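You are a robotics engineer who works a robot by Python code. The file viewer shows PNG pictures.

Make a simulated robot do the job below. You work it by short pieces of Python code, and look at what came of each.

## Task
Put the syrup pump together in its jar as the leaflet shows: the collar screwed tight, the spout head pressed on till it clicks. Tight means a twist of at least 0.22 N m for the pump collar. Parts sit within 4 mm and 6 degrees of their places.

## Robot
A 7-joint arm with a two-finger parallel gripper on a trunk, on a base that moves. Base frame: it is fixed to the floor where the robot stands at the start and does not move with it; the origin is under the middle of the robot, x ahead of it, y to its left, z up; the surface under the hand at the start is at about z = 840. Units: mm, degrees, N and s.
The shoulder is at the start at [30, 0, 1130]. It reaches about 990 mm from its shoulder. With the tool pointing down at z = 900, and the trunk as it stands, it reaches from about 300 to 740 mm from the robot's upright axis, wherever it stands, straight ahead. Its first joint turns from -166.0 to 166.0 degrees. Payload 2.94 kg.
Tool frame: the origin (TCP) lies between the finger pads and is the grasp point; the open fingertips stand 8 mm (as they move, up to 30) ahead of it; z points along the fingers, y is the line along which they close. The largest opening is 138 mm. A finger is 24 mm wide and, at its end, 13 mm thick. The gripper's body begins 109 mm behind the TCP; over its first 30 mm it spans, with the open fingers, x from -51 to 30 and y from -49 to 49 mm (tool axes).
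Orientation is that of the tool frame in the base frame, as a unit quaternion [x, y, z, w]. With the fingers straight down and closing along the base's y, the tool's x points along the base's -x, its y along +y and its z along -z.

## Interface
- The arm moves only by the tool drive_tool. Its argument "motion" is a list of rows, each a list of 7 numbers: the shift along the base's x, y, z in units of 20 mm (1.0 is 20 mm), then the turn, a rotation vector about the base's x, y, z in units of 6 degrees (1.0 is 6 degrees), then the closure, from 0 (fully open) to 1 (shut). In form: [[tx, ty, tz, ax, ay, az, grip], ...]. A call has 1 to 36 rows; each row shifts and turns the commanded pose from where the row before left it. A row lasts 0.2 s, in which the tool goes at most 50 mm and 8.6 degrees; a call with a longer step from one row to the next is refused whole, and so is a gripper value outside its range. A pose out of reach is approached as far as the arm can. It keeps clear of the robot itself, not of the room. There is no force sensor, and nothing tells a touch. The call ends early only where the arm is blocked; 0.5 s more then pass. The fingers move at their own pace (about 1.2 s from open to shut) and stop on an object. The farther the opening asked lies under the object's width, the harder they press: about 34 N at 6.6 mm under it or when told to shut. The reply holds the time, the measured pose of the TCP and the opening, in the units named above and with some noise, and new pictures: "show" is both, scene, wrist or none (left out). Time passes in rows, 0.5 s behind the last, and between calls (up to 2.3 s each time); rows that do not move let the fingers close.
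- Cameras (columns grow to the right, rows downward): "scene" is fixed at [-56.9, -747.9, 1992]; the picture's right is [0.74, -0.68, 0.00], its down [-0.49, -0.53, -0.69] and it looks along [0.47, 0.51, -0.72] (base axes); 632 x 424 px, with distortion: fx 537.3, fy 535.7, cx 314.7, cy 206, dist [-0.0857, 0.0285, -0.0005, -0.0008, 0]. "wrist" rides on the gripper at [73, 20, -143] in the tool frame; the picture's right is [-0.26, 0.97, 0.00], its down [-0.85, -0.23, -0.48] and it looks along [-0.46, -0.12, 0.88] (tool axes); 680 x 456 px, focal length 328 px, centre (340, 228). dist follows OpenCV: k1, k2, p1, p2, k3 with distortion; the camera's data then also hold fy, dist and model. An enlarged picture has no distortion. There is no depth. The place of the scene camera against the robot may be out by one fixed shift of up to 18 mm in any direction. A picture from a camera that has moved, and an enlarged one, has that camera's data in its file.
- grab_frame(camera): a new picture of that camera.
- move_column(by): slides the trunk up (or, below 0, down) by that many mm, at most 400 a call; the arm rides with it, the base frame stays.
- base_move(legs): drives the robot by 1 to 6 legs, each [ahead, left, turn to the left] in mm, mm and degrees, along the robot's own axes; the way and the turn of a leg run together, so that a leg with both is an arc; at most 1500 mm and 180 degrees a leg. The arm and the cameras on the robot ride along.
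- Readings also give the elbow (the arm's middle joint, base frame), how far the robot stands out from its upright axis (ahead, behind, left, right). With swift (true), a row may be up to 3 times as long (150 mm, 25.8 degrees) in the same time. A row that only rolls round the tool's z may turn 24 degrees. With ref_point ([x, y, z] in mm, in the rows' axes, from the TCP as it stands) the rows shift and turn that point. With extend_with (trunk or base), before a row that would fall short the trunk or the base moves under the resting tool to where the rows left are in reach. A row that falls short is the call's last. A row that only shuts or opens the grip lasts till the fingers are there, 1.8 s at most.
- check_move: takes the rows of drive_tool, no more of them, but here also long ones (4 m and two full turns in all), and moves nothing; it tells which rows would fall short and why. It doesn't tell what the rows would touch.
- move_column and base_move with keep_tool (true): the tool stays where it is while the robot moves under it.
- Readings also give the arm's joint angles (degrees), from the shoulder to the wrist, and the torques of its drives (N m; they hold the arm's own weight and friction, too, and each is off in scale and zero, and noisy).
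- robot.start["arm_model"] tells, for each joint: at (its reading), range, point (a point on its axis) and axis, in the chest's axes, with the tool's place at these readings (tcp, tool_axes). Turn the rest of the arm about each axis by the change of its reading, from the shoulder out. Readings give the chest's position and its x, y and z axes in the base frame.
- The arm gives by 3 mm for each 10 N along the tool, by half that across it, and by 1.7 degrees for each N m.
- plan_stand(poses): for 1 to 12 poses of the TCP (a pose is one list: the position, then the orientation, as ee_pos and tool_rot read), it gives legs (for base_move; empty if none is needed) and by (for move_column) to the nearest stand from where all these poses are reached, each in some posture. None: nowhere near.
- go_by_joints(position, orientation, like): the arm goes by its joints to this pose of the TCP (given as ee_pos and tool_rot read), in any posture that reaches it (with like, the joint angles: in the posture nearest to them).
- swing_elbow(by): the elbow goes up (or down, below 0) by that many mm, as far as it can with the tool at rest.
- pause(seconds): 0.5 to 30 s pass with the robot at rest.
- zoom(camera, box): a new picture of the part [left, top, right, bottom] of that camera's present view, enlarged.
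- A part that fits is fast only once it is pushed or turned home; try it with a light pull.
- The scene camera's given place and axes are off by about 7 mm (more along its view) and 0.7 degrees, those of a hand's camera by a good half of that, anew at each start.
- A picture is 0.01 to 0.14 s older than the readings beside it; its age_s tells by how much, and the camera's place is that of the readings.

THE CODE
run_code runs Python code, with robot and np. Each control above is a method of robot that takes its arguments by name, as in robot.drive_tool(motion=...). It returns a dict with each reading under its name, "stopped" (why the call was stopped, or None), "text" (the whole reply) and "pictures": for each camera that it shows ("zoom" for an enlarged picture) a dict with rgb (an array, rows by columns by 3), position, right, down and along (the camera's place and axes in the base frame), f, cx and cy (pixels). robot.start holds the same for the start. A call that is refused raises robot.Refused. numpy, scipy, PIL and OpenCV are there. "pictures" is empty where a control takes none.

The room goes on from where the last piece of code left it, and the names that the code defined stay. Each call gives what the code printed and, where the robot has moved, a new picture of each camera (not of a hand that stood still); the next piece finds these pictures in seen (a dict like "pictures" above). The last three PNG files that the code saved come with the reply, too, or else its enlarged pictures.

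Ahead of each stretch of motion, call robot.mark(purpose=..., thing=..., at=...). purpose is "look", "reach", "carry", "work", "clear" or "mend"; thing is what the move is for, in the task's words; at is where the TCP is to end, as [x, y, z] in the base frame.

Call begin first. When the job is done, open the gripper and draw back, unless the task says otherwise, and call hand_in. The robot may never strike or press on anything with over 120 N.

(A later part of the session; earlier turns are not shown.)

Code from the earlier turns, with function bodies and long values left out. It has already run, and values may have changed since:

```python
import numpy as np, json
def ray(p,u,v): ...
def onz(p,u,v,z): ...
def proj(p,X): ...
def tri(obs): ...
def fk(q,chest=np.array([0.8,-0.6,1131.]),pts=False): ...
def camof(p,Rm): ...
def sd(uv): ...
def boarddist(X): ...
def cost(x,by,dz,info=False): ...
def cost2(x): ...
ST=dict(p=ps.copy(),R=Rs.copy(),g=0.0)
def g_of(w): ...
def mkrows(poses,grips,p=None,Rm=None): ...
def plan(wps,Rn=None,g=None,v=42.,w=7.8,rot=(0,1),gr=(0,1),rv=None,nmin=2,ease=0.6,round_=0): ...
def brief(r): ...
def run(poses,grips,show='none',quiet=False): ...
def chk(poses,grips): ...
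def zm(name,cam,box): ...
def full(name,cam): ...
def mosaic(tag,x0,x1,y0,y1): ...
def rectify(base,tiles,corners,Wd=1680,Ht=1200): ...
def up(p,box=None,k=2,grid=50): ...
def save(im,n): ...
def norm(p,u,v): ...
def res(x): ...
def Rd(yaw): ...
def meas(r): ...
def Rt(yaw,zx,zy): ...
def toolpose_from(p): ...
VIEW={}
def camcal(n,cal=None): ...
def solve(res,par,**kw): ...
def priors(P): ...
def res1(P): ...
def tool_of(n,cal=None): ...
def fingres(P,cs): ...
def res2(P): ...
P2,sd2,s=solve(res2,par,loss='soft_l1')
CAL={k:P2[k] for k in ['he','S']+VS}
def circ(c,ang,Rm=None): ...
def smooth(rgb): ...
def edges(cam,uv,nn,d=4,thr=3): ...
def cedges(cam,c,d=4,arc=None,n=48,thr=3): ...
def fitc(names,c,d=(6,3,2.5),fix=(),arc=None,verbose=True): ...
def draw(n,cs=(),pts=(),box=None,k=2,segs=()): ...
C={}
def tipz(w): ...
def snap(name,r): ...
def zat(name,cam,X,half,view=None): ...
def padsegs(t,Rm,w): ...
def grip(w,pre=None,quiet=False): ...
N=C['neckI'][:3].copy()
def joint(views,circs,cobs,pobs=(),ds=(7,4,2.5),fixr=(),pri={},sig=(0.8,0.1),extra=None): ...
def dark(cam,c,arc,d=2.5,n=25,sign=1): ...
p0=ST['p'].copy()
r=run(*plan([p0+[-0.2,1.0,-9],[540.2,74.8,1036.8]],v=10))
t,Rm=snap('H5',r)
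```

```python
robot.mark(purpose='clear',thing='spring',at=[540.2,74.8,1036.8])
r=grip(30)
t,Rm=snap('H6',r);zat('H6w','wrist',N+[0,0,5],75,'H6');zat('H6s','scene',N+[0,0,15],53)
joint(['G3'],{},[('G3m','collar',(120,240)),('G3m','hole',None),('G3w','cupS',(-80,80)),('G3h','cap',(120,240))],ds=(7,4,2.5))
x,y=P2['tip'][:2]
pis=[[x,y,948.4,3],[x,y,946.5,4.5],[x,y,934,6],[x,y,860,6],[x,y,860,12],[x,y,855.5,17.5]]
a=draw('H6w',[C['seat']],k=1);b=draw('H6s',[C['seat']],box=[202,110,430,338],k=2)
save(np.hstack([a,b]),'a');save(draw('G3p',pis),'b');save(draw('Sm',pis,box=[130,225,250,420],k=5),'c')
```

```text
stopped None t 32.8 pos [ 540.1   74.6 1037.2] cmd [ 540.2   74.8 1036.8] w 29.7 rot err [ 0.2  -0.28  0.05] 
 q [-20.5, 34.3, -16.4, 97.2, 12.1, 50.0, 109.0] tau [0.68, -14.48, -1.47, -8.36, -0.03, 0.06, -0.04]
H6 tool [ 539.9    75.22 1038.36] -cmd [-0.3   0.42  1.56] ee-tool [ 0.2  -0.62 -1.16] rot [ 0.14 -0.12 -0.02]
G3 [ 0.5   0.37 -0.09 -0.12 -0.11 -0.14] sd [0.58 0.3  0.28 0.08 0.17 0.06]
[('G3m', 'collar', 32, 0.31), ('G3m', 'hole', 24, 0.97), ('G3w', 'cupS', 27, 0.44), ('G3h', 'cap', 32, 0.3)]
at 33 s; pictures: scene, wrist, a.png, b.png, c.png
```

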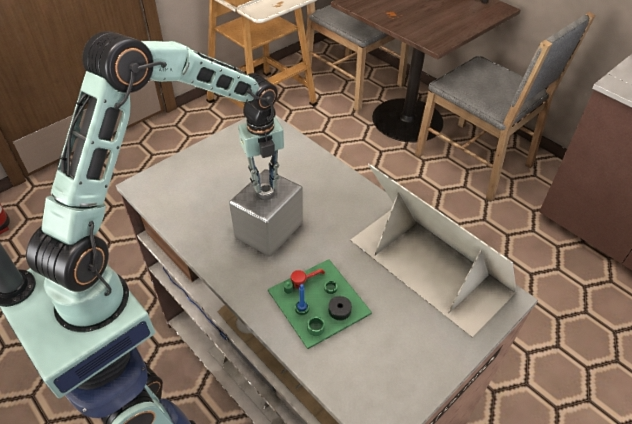

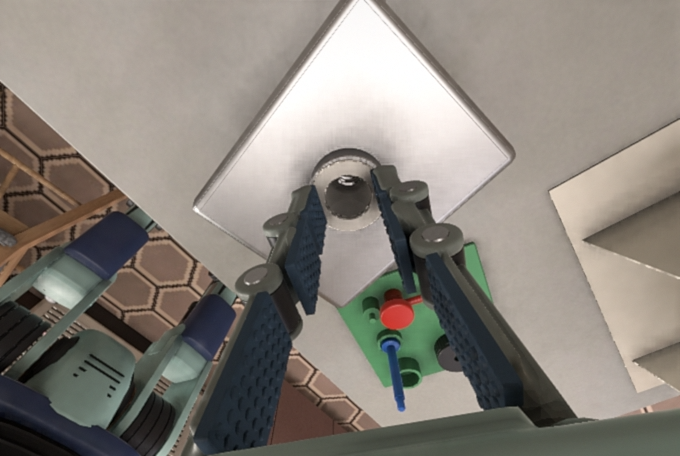

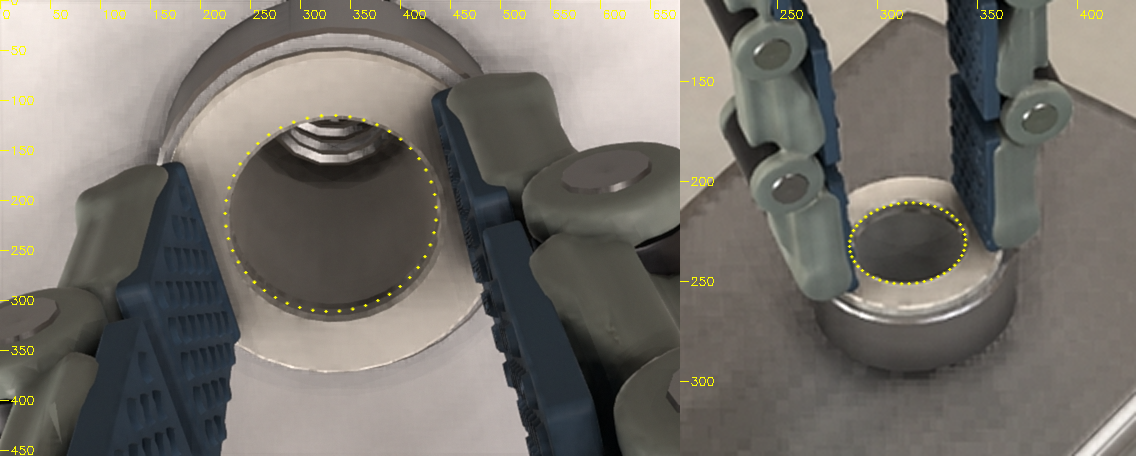

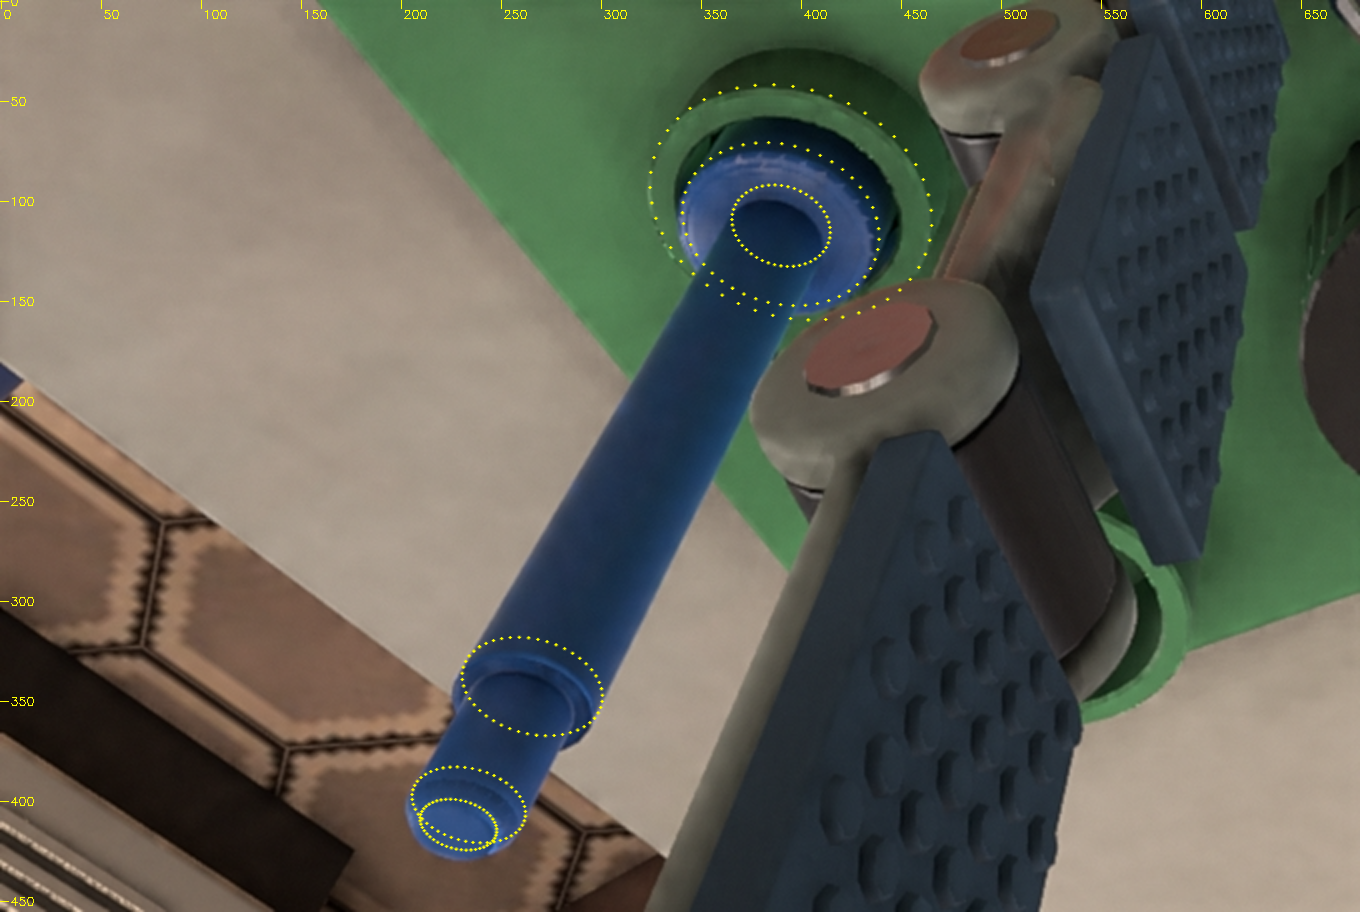

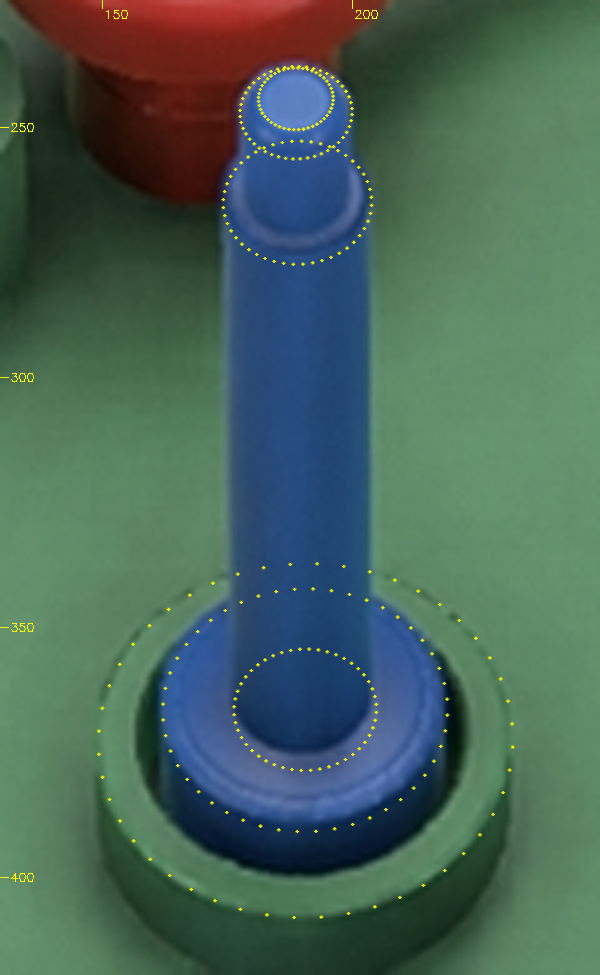

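```python
cam=camcal('H6w')
for z in range(945,976,5):
    X=onz(cam,337,163,z);print(z,np.linalg.norm(X[:2]-C['seat'][:2]),end='; ')
robot.mark(purpose='reach',thing='piston',at=[431,-188.3,943])
r=run(*plan([[537,66,1060],[490,-50,1052],[437,-175,1010],[431.2,-188,975],[431.2,-188.2,943]],v=40,ease=0.85))
t,Rm=snap('G4',r)
zat('G4w','wrist',[431,-188,915],85,'G4');zat('G4s','scene',[431,-188,905],53);zat('G4m','wrist',C['collar'][:3],80,'G4')
pis=[[x,y,948.4,3],[x,y,935.5,6],[x,y,861.5,12],[x,y,855.5,17.5]]
save(draw('G4w',pis,segs=padsegs(t,Rm,r['width'])),'a');save(draw('G4s',pis,segs=padsegs(t,Rm,r['width']),box=[216,60,416,360],k=3),'b')
```

```text
945 15.903264946677982; 950 14.026389215006306; 955 12.151543486199147; 960 10.279838521234993; 965 8.413370738763263; 970 6.5566142629121895; 975 4.721041223808927; stopped None t 36.2 pos [ 431.5 -187.   945.2] cmd [ 431.2 -188.2  943. ] w 29.7 rot err [ 0.23 -0.12  0.05] 
 q [11.5, 36.7, -16.5, 114.4, 19.4, 31.5, 68.3] tau [0.91, -13.86, -1.46, -6.28, 0.02, -0.11, -0.08]
G4 tool [ 430.85 -187.89  943.95] -cmd [-0.35  0.31  0.95] ee-tool [0.65 0.89 1.25] rot [ 0.17 -0.09  0.07]
at 36 s; pictures: scene, wrist, a.png, b.png
```

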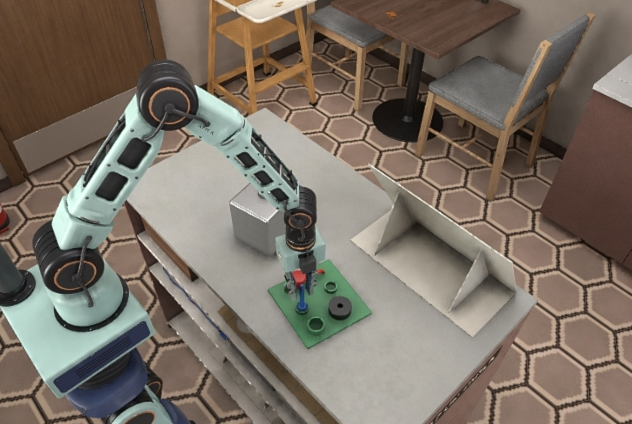

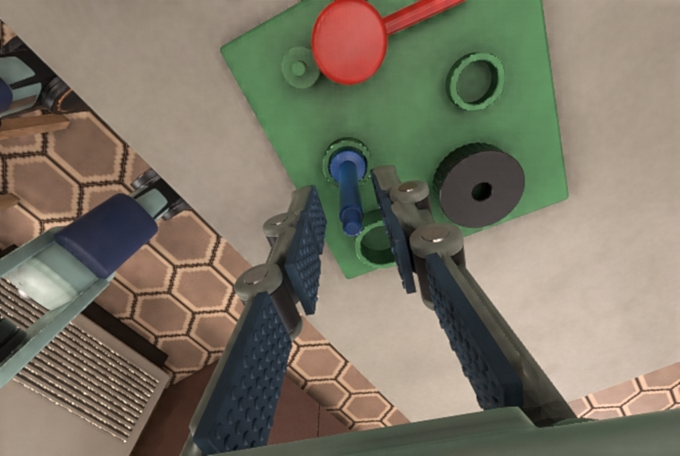

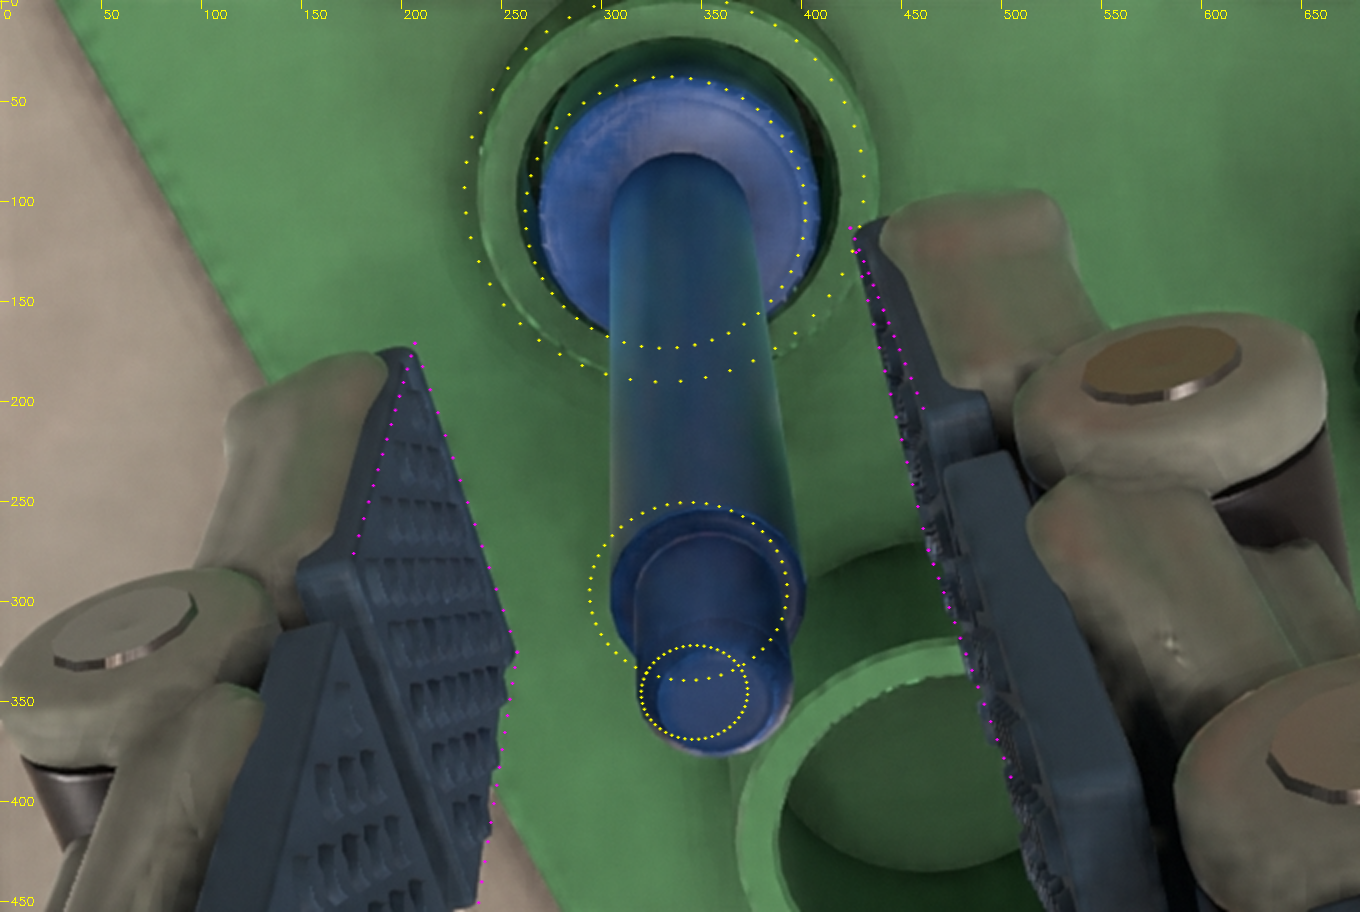

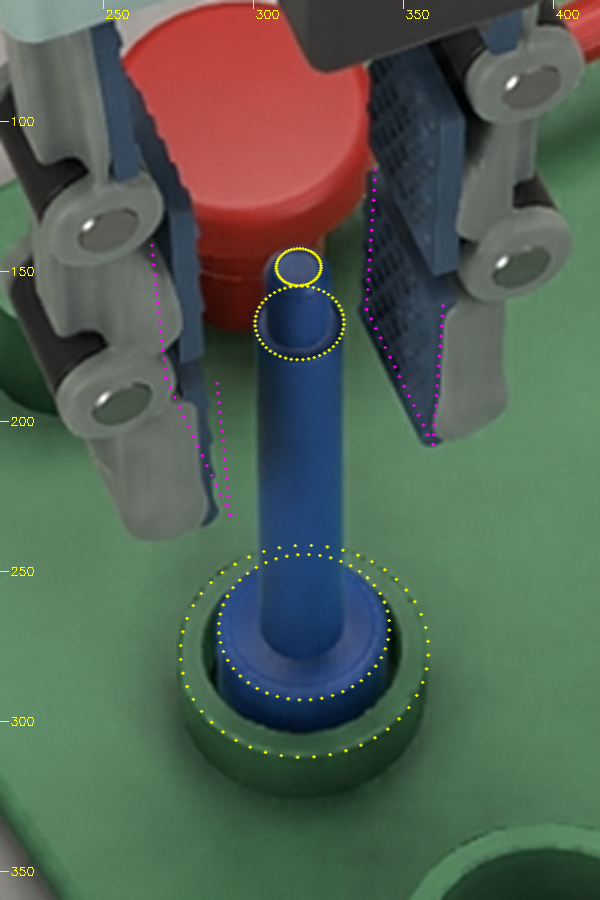

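```python
zm('G4h','wrist',[270,0,480,141]);VIEW['G4h']='G4'
r=grip(6,pre=([1.05,-1.0,0],20))
if 8<r['width']<13.5:
    robot.mark(purpose='carry',thing='piston',at=[540.2,74.4,1120])
    p0=ST['p'].copy()
    r=run(*plan([p0+[0,0,25],[442,-165,1050],[485,-60,1125],[533,56,1138],[540.2,74.4,1120]],v=38,ease=0.85))
    t,Rm=snap('H7',r)
    zat('H7w','wrist',N+[0,0,45],80,'H7');zat('H7s','scene',N+[0,0,50],53);zat('H7m','wrist',[480,-190,880],100,'H7')
    ds=[np.r_[t+Rm@[0,0,82.5],12],np.r_[t+Rm@[0,0,100.5],12],np.r_[t+Rm@[0,0,8.5],6]]
    save(draw('H7w',[C['seat'],C['seatO']]+ds),'a');save(draw('H7s',[C['seat']]+ds,box=[236,60,396,340],k=4),'b')
```

```text
stopped None t 37.1 pos [ 432.8 -188.9  946.2] cmd [ 432.25 -189.2   943.  ] w 12.1 rot err [ 0.23 -0.12  0.05] 
 q [11.5, 36.8, -16.6, 114.1, 19.4, 31.6, 68.3] tau [0.82, -13.24, -1.55, -6.66, -0.03, -0.04, -0.08]
stopped None t 40.9 pos [ 540.6   75.8 1121.9] cmd [ 540.2   74.4 1120. ] w 12.1 rot err [ 0.23 -0.12  0.05] 
 q [-21.0, 27.7, -17.1, 92.7, 9.1, 60.8, 111.3] tau [0.75, -14.39, -1.22, -9.1, 0.03, -0.13, -0.1]
H7 tool [ 538.85   74.7  1118.6 ] -cmd [-1.35  0.3  -1.4 ] ee-tool [1.75 1.1  3.3 ] rot [ 0.11 -0.24  0.01]
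at 41 s; pictures: scene, wrist, a.png, b.png
```

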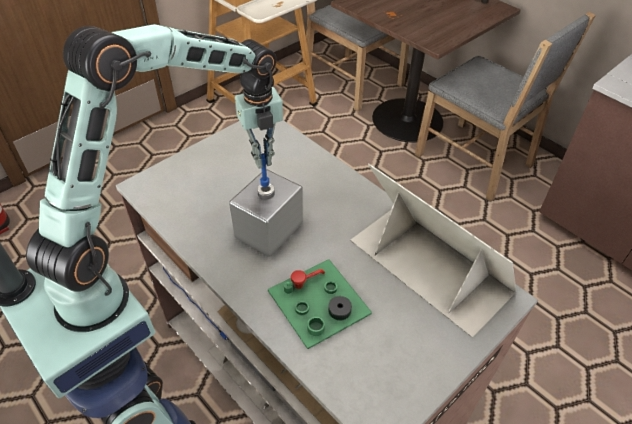

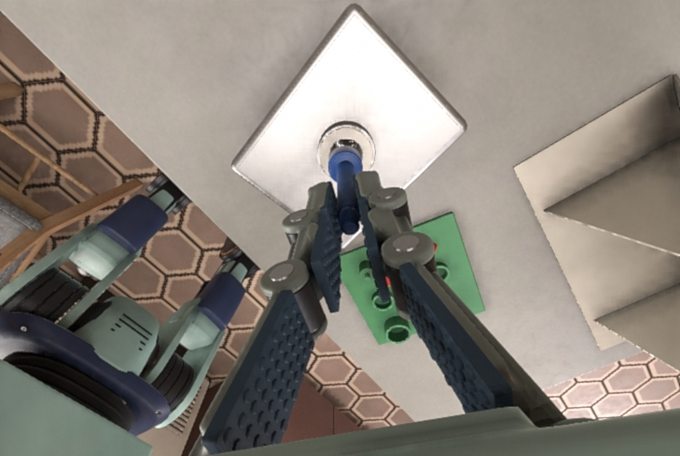

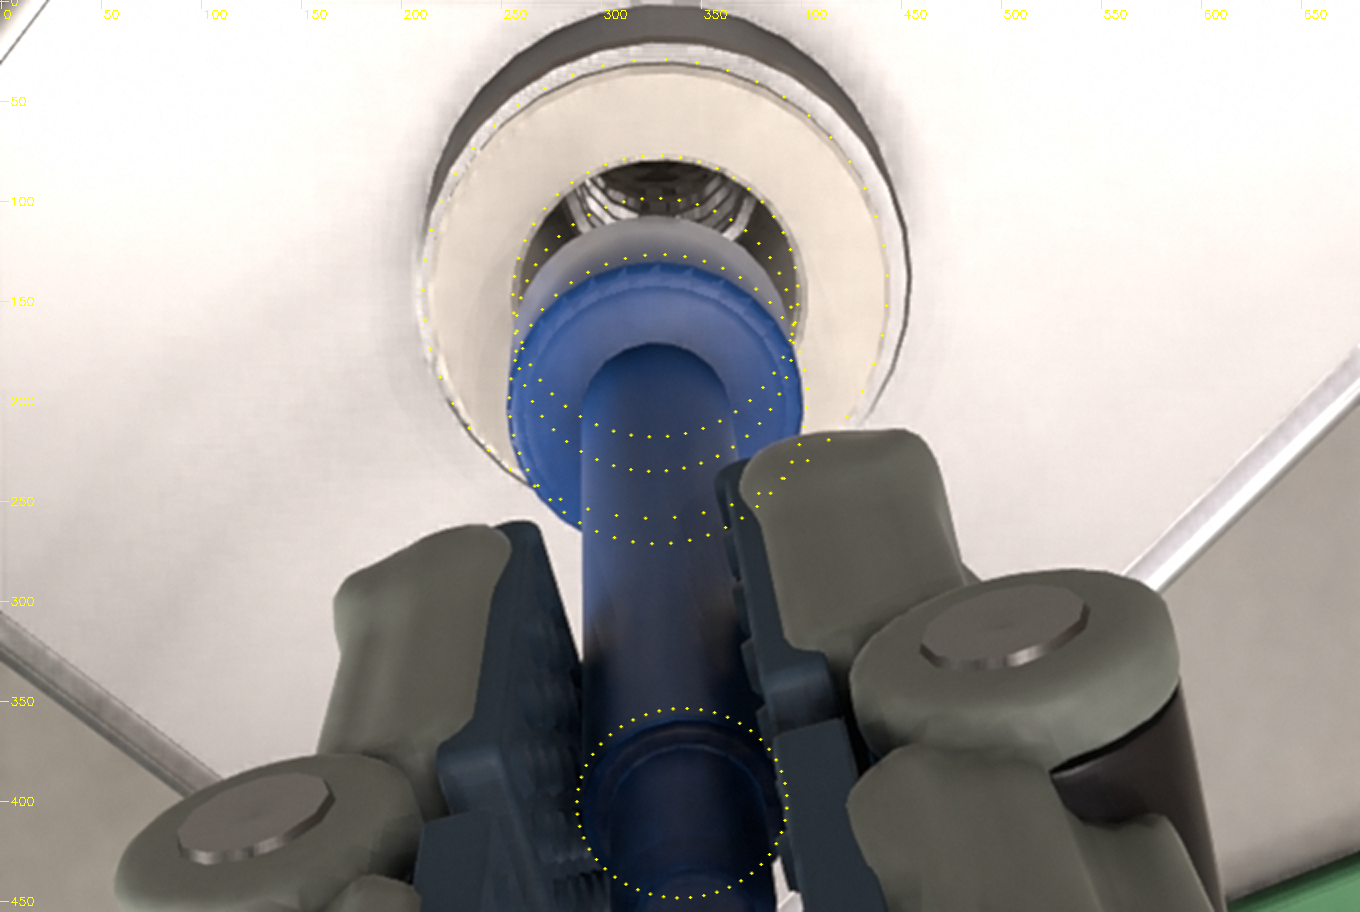

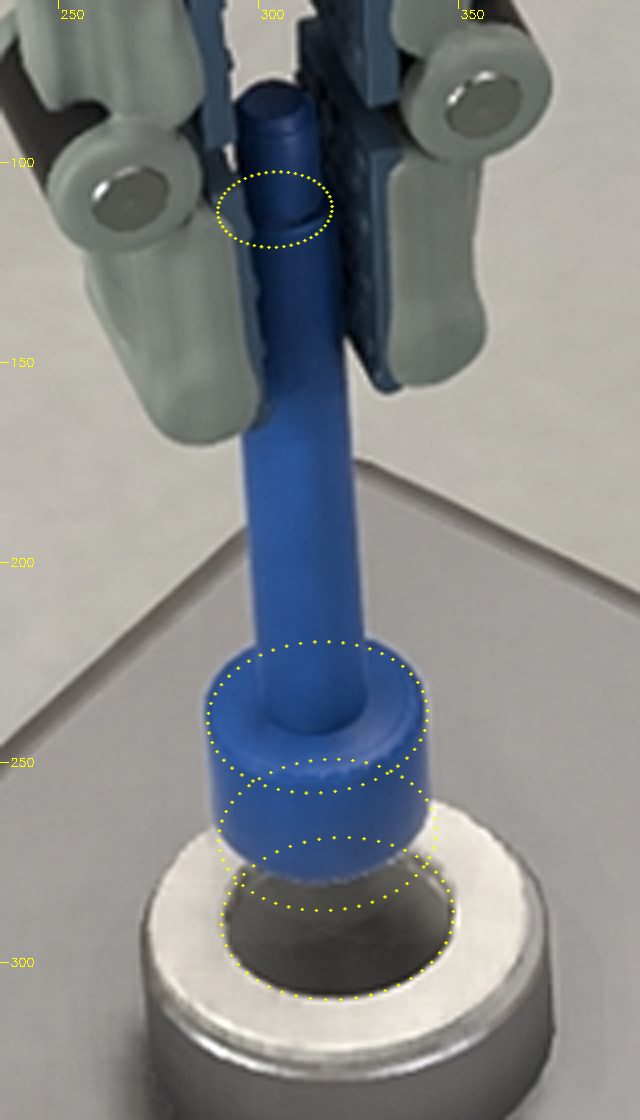

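```python
C['cupB']=fitc(['Sm','G4m'][:1]+['H1m'],[418.6,-252.3,866,20.5],d=(3,2.5),arc=(-90,90))
CAL['H7']=np.array([0.4,0.3,1.5,0,0,0])
P=joint(['H7'],{'pb':[539,74.6,1023,12.2],'pt':[539,74.6,1037,12.2]},
 [('H7w','seat',(-70,70)),('H7w','seatO',(-100,100)),('H7w','pb',(-65,65)),('H7s','pb',(-70,70)),('H7s','pt',(95,135)),('H7s','pt',(-135,-95)),('H7w','pt',(75,125)),('H7w','pt',(-100,-75))],ds=(4,3,2.5),sig=(1.2,0.1),
 extra=lambda P,cs:[(P['pb']-P['pt'])[[0,1,3]]/0.2])
t,Rm=tool_of('H7');print('tool',t,t-ST['p'],'pb in tool',Rm.T@(C['pb'][:3]-t),'offset',C['pb'][:2]-C['seat'][:2])
print(fitc(['H7s'],C['seat'],fix=(2,3),arc=(-100,100),d=(2.5,2.5)))
save(draw('H7w',[C['seat'],C['seatO'],C['pb'],C['pt']],box=[190,0,470,280],k=4),'a');save(draw('H7s',[C['seat'],C['pb'],C['pt']],box=[256,190,386,330],k=7),'b')
```

```text
['Sm', 'H1m'] [ 201.38 -789.56  280.68   49.03] n 32 med 0.16
H7 [ 0.13 -0.42 -2.93  0.05  0.09  0.  ] sd [0.61 0.55 1.02 0.12 0.14 0.1 ]
pb [ 539.06   75.4  1022.05   11.66] sd [0.1  0.12 0.32 0.12]
pt [ 539.12   75.43 1037.76   11.71] sd [0.1  0.13 0.19 0.06]
[('H7w', 'seat', 31, 0.49), ('H7w', 'seatO', 28, 0.8), ('H7w', 'pb', 32, 0.29), ('H7s', 'pb', 32, 0.52), ('H7s', 'pt', 32, 0.25), ('H7s', 'pt', 32, 0.15), ('H7w', 'pt', 31, 0.15), ('H7w', 'pt', 32, 0.15)]
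tool [ 538.75   74.41 1115.68] [-1.45  0.01 -4.32] pb in tool [ 0.71 -0.19 93.63] offset [-0.37  0.86]
['H7s'] [ 539.71   74.52 1005.28   12.87] n 48 med 0.09
[ 539.71   74.52 1005.28   12.87]
at 41 s; pictures: a.png, b.png
```

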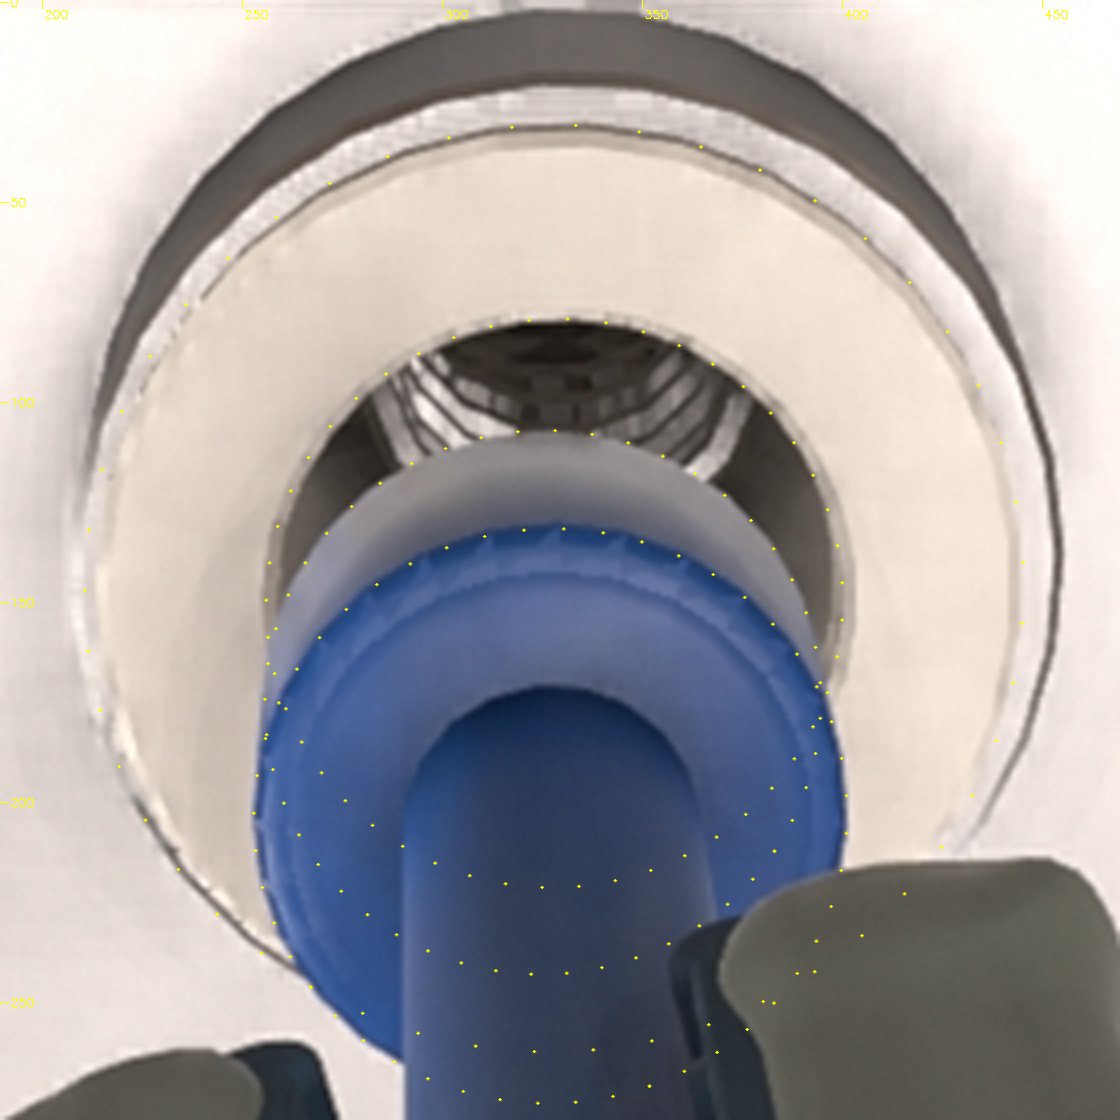

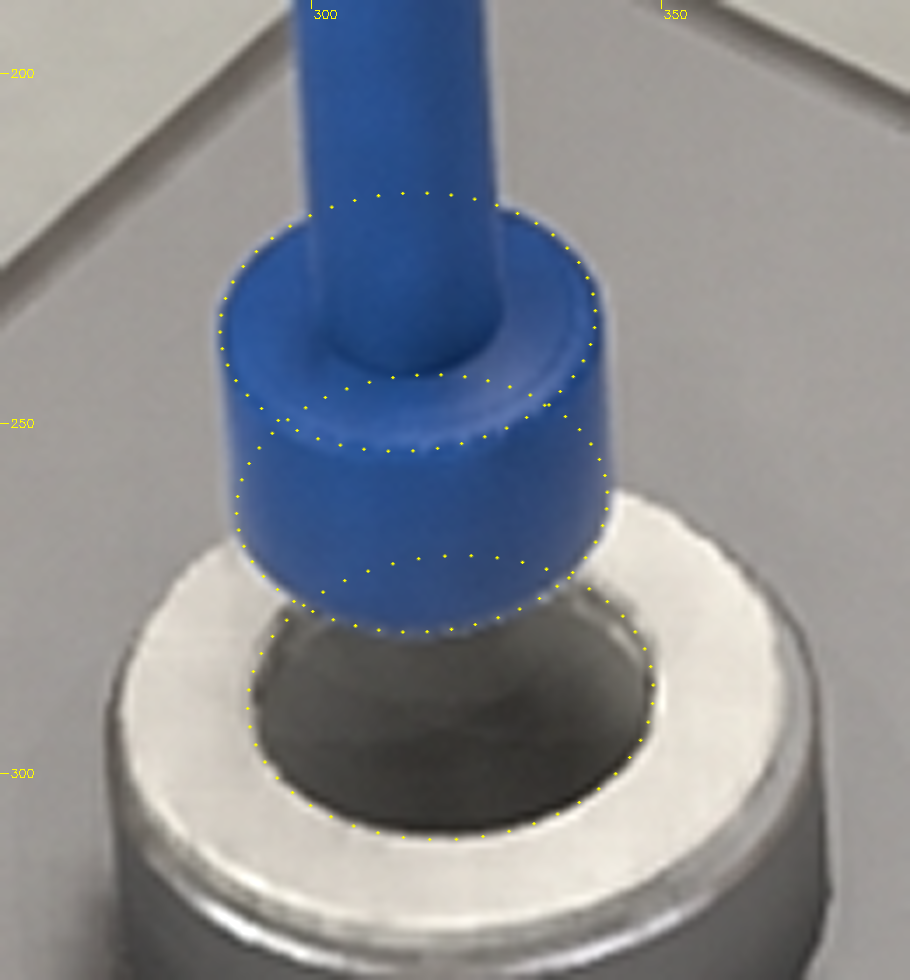

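```python
p0=ST['p'].copy()
robot.mark(purpose='carry',thing='piston',at=[540.65,73.55,1059.5])
r=run(*plan([p0+[0.45,-0.85,-8],p0+[0.45,-0.85,-30]],v=6))
t,Rm=snap('H8',r);zat('H8w','wrist',t+Rm@[0,0,55],80,'H8');zat('H8s','scene',N+[0,0,35],53)
ds=[np.r_[t+Rm@[0,0,82.5],12],np.r_[t+Rm@[0,0,8.5],6]]
save(draw('H8w',[C['seat'],C['seatO']]+ds),'a');save(draw('H8s',[C['seat']],box=[236,60,396,340],k=4),'b')
```

```text
stopped None t 42.6 pos [ 540.2   74.6 1091.6] cmd [ 540.65   73.55 1090.  ] w 12.1 rot err [ 0.23 -0.12  0.05] 
 q [-20.6, 29.7, -16.7, 94.7, 9.9, 56.9, 110.6] tau [0.83, -14.42, -1.42, -8.84, -0.01, -0.13, -0.1]
H8 tool [ 538.81   73.25 1090.65] -cmd [-1.84 -0.3   0.65] ee-tool [1.39 1.35 0.95] rot [ 0.17 -0.22  0.02]
at 43 s; pictures: scene, wrist, a.png, b.png
```

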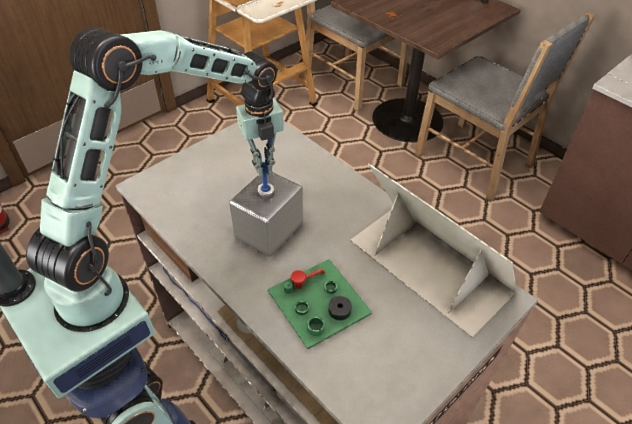

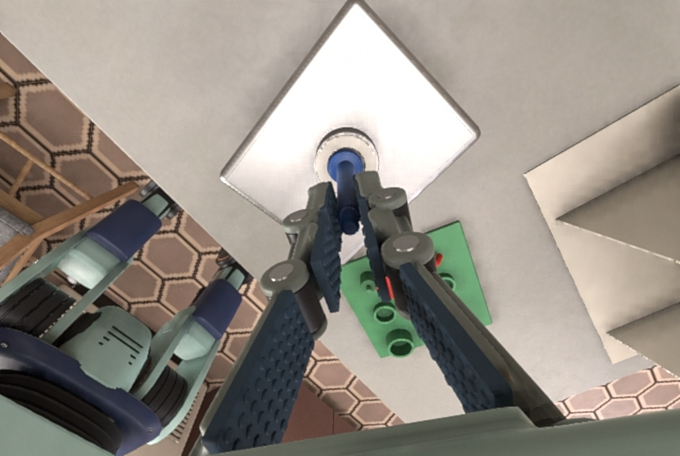

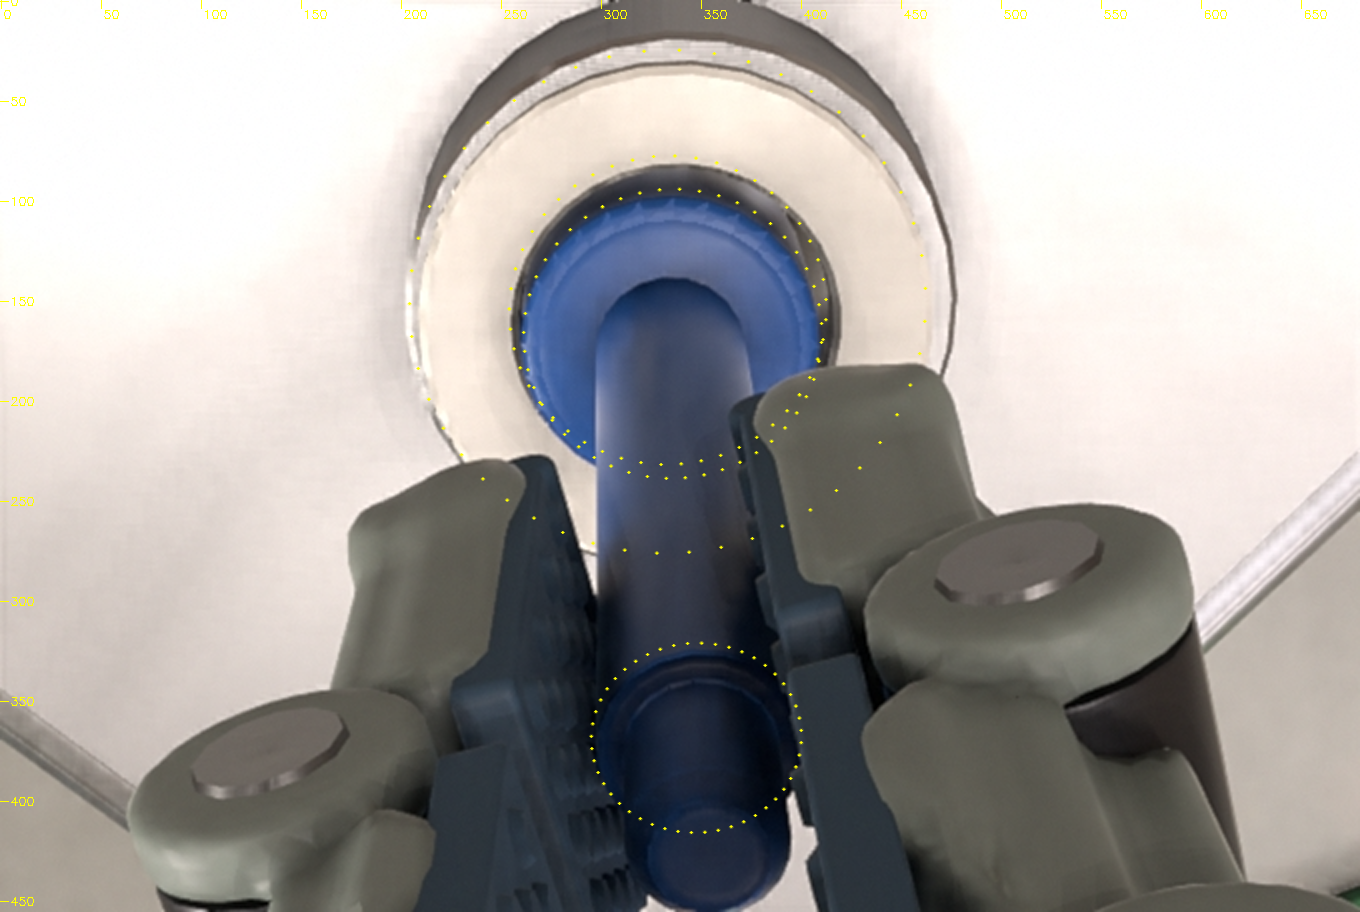

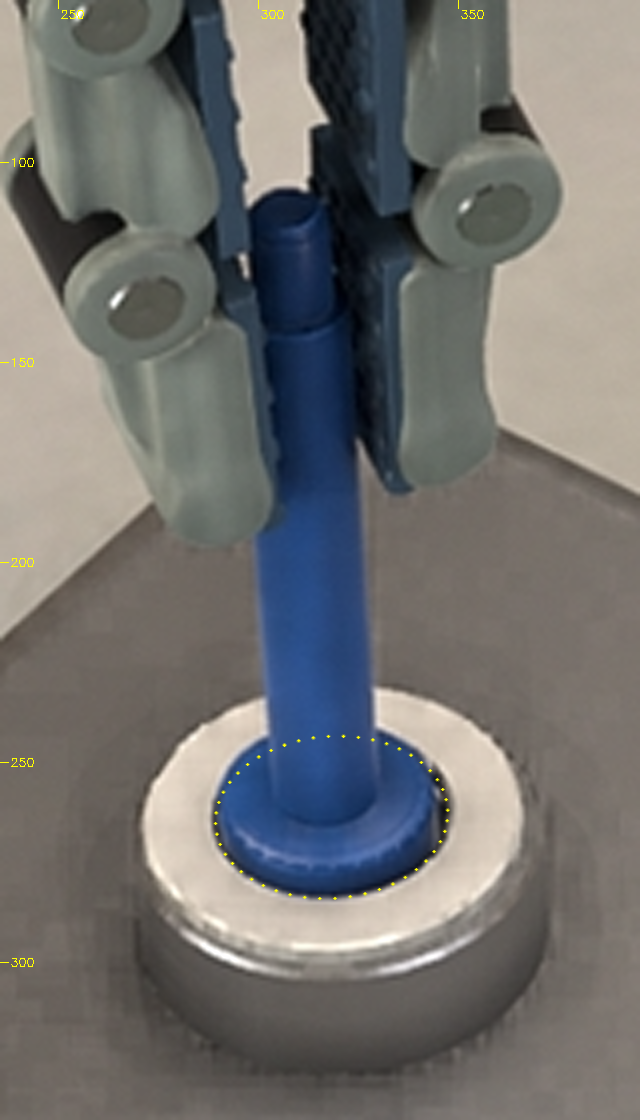

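```python
r=run(*plan([[541.1,73.6,1075],[541.1,73.6,1059.5]],v=9))
t,Rm=snap('H9',r);zat('H9s0','scene',N+[0,0,35],53)
robot.mark(purpose='clear',thing='piston',at=[541.1,73.6,1059.5])
r=grip(28)
t,Rm=snap('H9',r);zat('H9w','wrist',t+Rm@[0,0,25],90,'H9');zat('H9s','scene',N+[0,0,35],53);zat('H9m','wrist',[480,-190,880],100,'H9')
sx,sy=C['seat'][:2];ds=[[sx,sy,1064,3],[sx,sy,1051,6]]
save(draw('H9w',[C['seat']]+ds),'a');save(np.hstack([draw(n,[C['seat']]+ds,box=[236,80,396,340],k=4) for n in('H9s0','H9s')]),'b')
```

```text
stopped None t 44.0 pos [ 539.3   73.3 1063.6] cmd [ 541.1   73.6 1059.5] w 12.1 rot err [ 0.23 -0.12  0.05] 
 q [-20.3, 32.0, -16.2, 96.2, 10.9, 53.1, 109.8] tau [0.31, -13.48, -1.39, -7.47, -0.11, -0.23, -0.01]
H9 tool [ 538.43   73.36 1063.13] -cmd [-2.67 -0.24  3.63] ee-tool [ 0.87 -0.06  0.47] rot [ 0.17 -0.12 -0.01]
stopped None t 44.6 pos [ 539.6   73.1 1061.8] cmd [ 541.1   73.6 1059.5] w 28.2 rot err [ 0.23 -0.12  0.05] 
 q [-20.3, 32.0, -16.2, 96.4, 10.9, 52.9, 109.9] tau [0.78, -14.62, -1.44, -8.89, -0.04, -0.03, -0.07]
H9 tool [ 538.77   73.58 1061.38] -cmd [-2.33 -0.02  1.88] ee-tool [ 0.83 -0.48  0.42] rot [ 0.18 -0.16  0.02]
at 45 s; pictures: scene, wrist, a.png, b.png
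```

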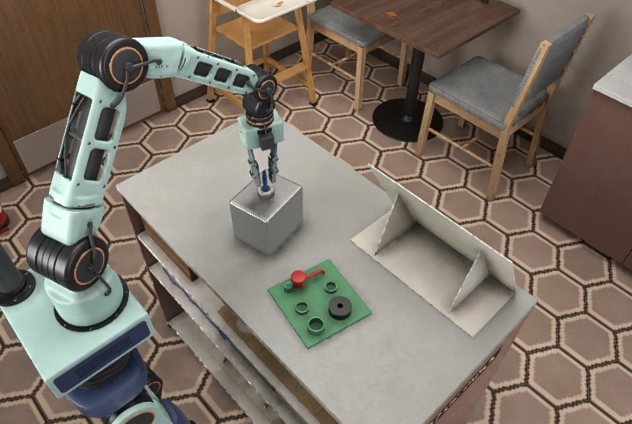

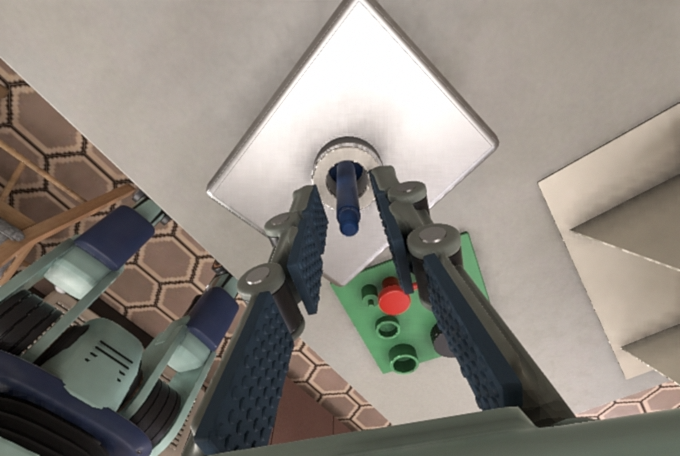

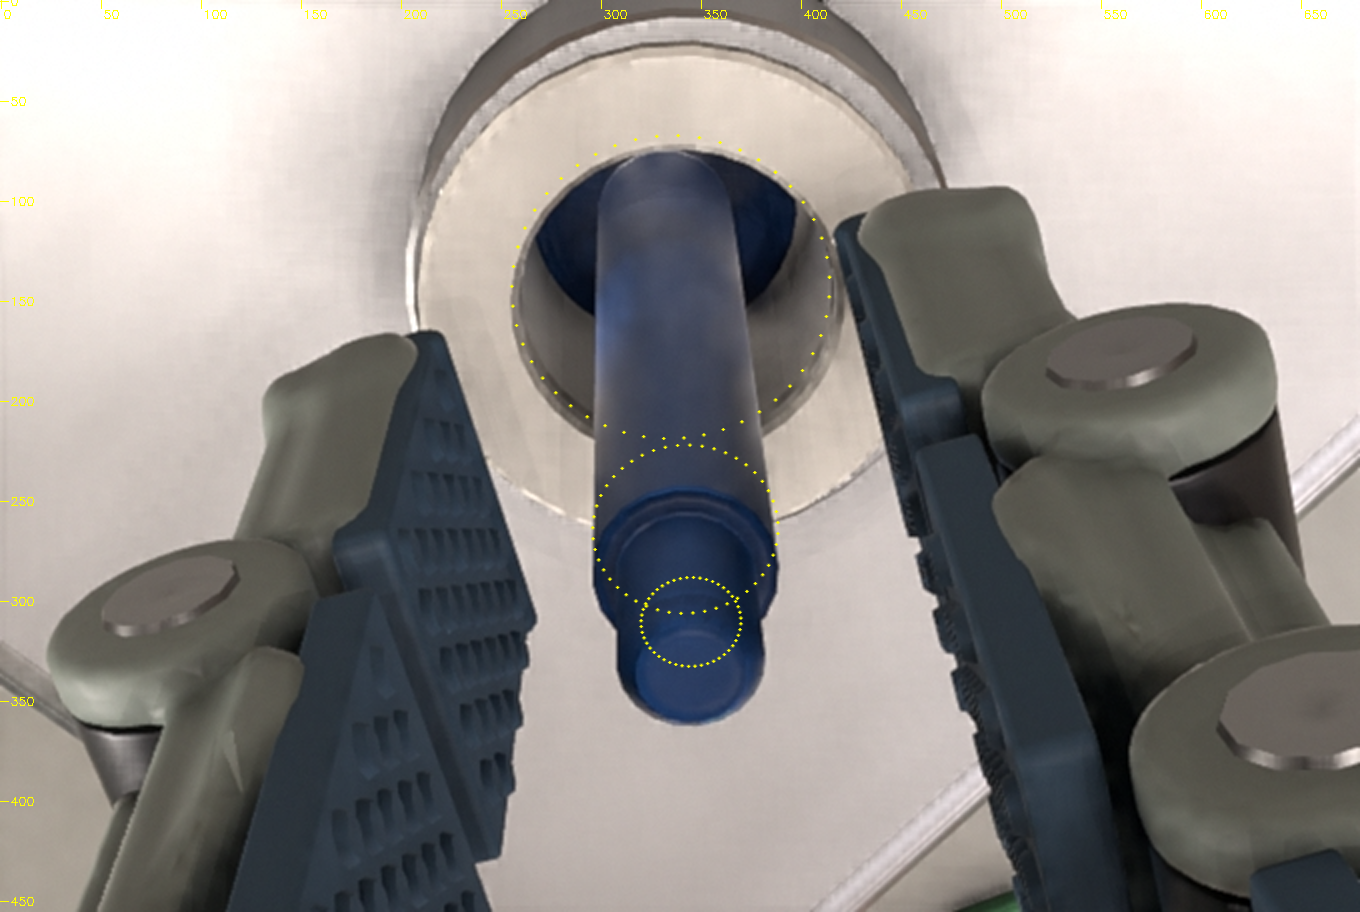

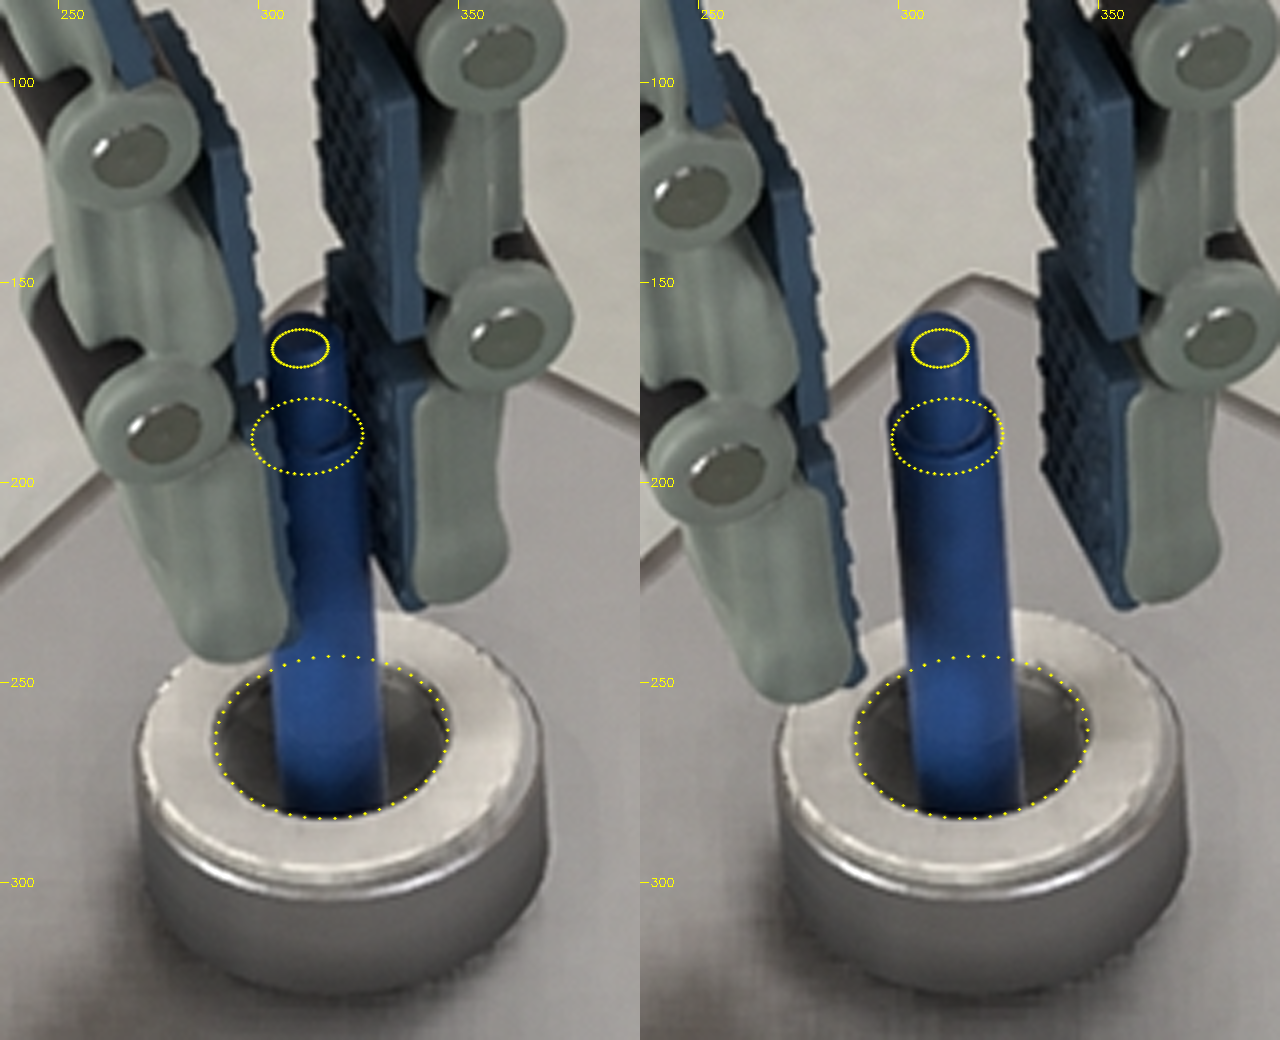

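```python
joint(['H9'],{},[('H9w','seat',(-110,110)),('H9m','cap',(140,220))],ds=(8,4,2.5),sig=(0.8,0.1))
print(tool_of('H9')[0]-ST['p'])
tp,e=tri([(camcal('H9w'),345.5,336),(camcal('H9s'),310,163.7)]);print('tip',tp,e)
sh,e=tri([(camcal('H9w'),342.5,288.5),(camcal('H9s'),311.3,184.5)]);print('shoulder',sh,e)
# jar: top corners
JC=[[(camcal('Z2'),163,181),(camcal('w2'),362,134)],[(camcal('Z2'),305,254),(camcal('w2'),158,239)],[(camcal('Z2'),440,122),(camcal('w2'),309,432)],[(camcal('Z2'),301,55),(camcal('w2'),501,353)]]
JC=np.array([tri(o)[0] for o in JC]);print(JC,JC.mean(0))
for a,b in((0,3),(1,2)):d=JC[b]-JC[a];print(np.degrees(np.arctan2(d[1],d[0])),np.linalg.norm(d))
for a,b in((1,0),(2,3)):d=JC[b]-JC[a];print(np.degrees(np.arctan2(d[1],d[0]))-90,np.linalg.norm(d))
C['neckB']=fitc(['H9s','H8s'],[N[0],N[1],984,23],fix=(0,1),arc=(-70,70),d=(4,3));
zm('H9j','wrist',[180,0,520,300]);VIEW['H9j']='H9'
save(draw('H9j',[C['seat'],C['neckB']],segs=[(JC[i],JC[(i+1)%4]) for i in range(4)]),'a')
```

```text
H9 [ 0.65  1.5   0.29 -0.12  0.05 -0.07] sd [0.35 0.21 0.85 0.1  0.12 0.1 ]
[('H9w', 'seat', 27, 1.13), ('H9m', 'cap', 32, 0.07)]
[-1.87  1.23  2.33]
tip [ 538.65   74.08 1066.78] [0.0186265498330878, 0.018626549833135296]
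shoulder [ 538.69   74.3  1054.37] [0.04718523798604185, 0.047185237985985985]
[[450.24 114.74 984.76]
 [479.48  -3.12 985.55]
 [629.35  31.04 983.57]
 [601.28 151.04 984.07]] [540.09  73.43 984.49]
13.511778803390149 155.34546860756032
12.840784371468766 153.72788462257842
13.933604593746011 121.4347324772213
13.165216791005747 123.23227054095119
['H9s', 'H8s'] [540.12  73.69 983.1   20.39] n 74 med 0.69
at 45 s; pictures: a.png
```

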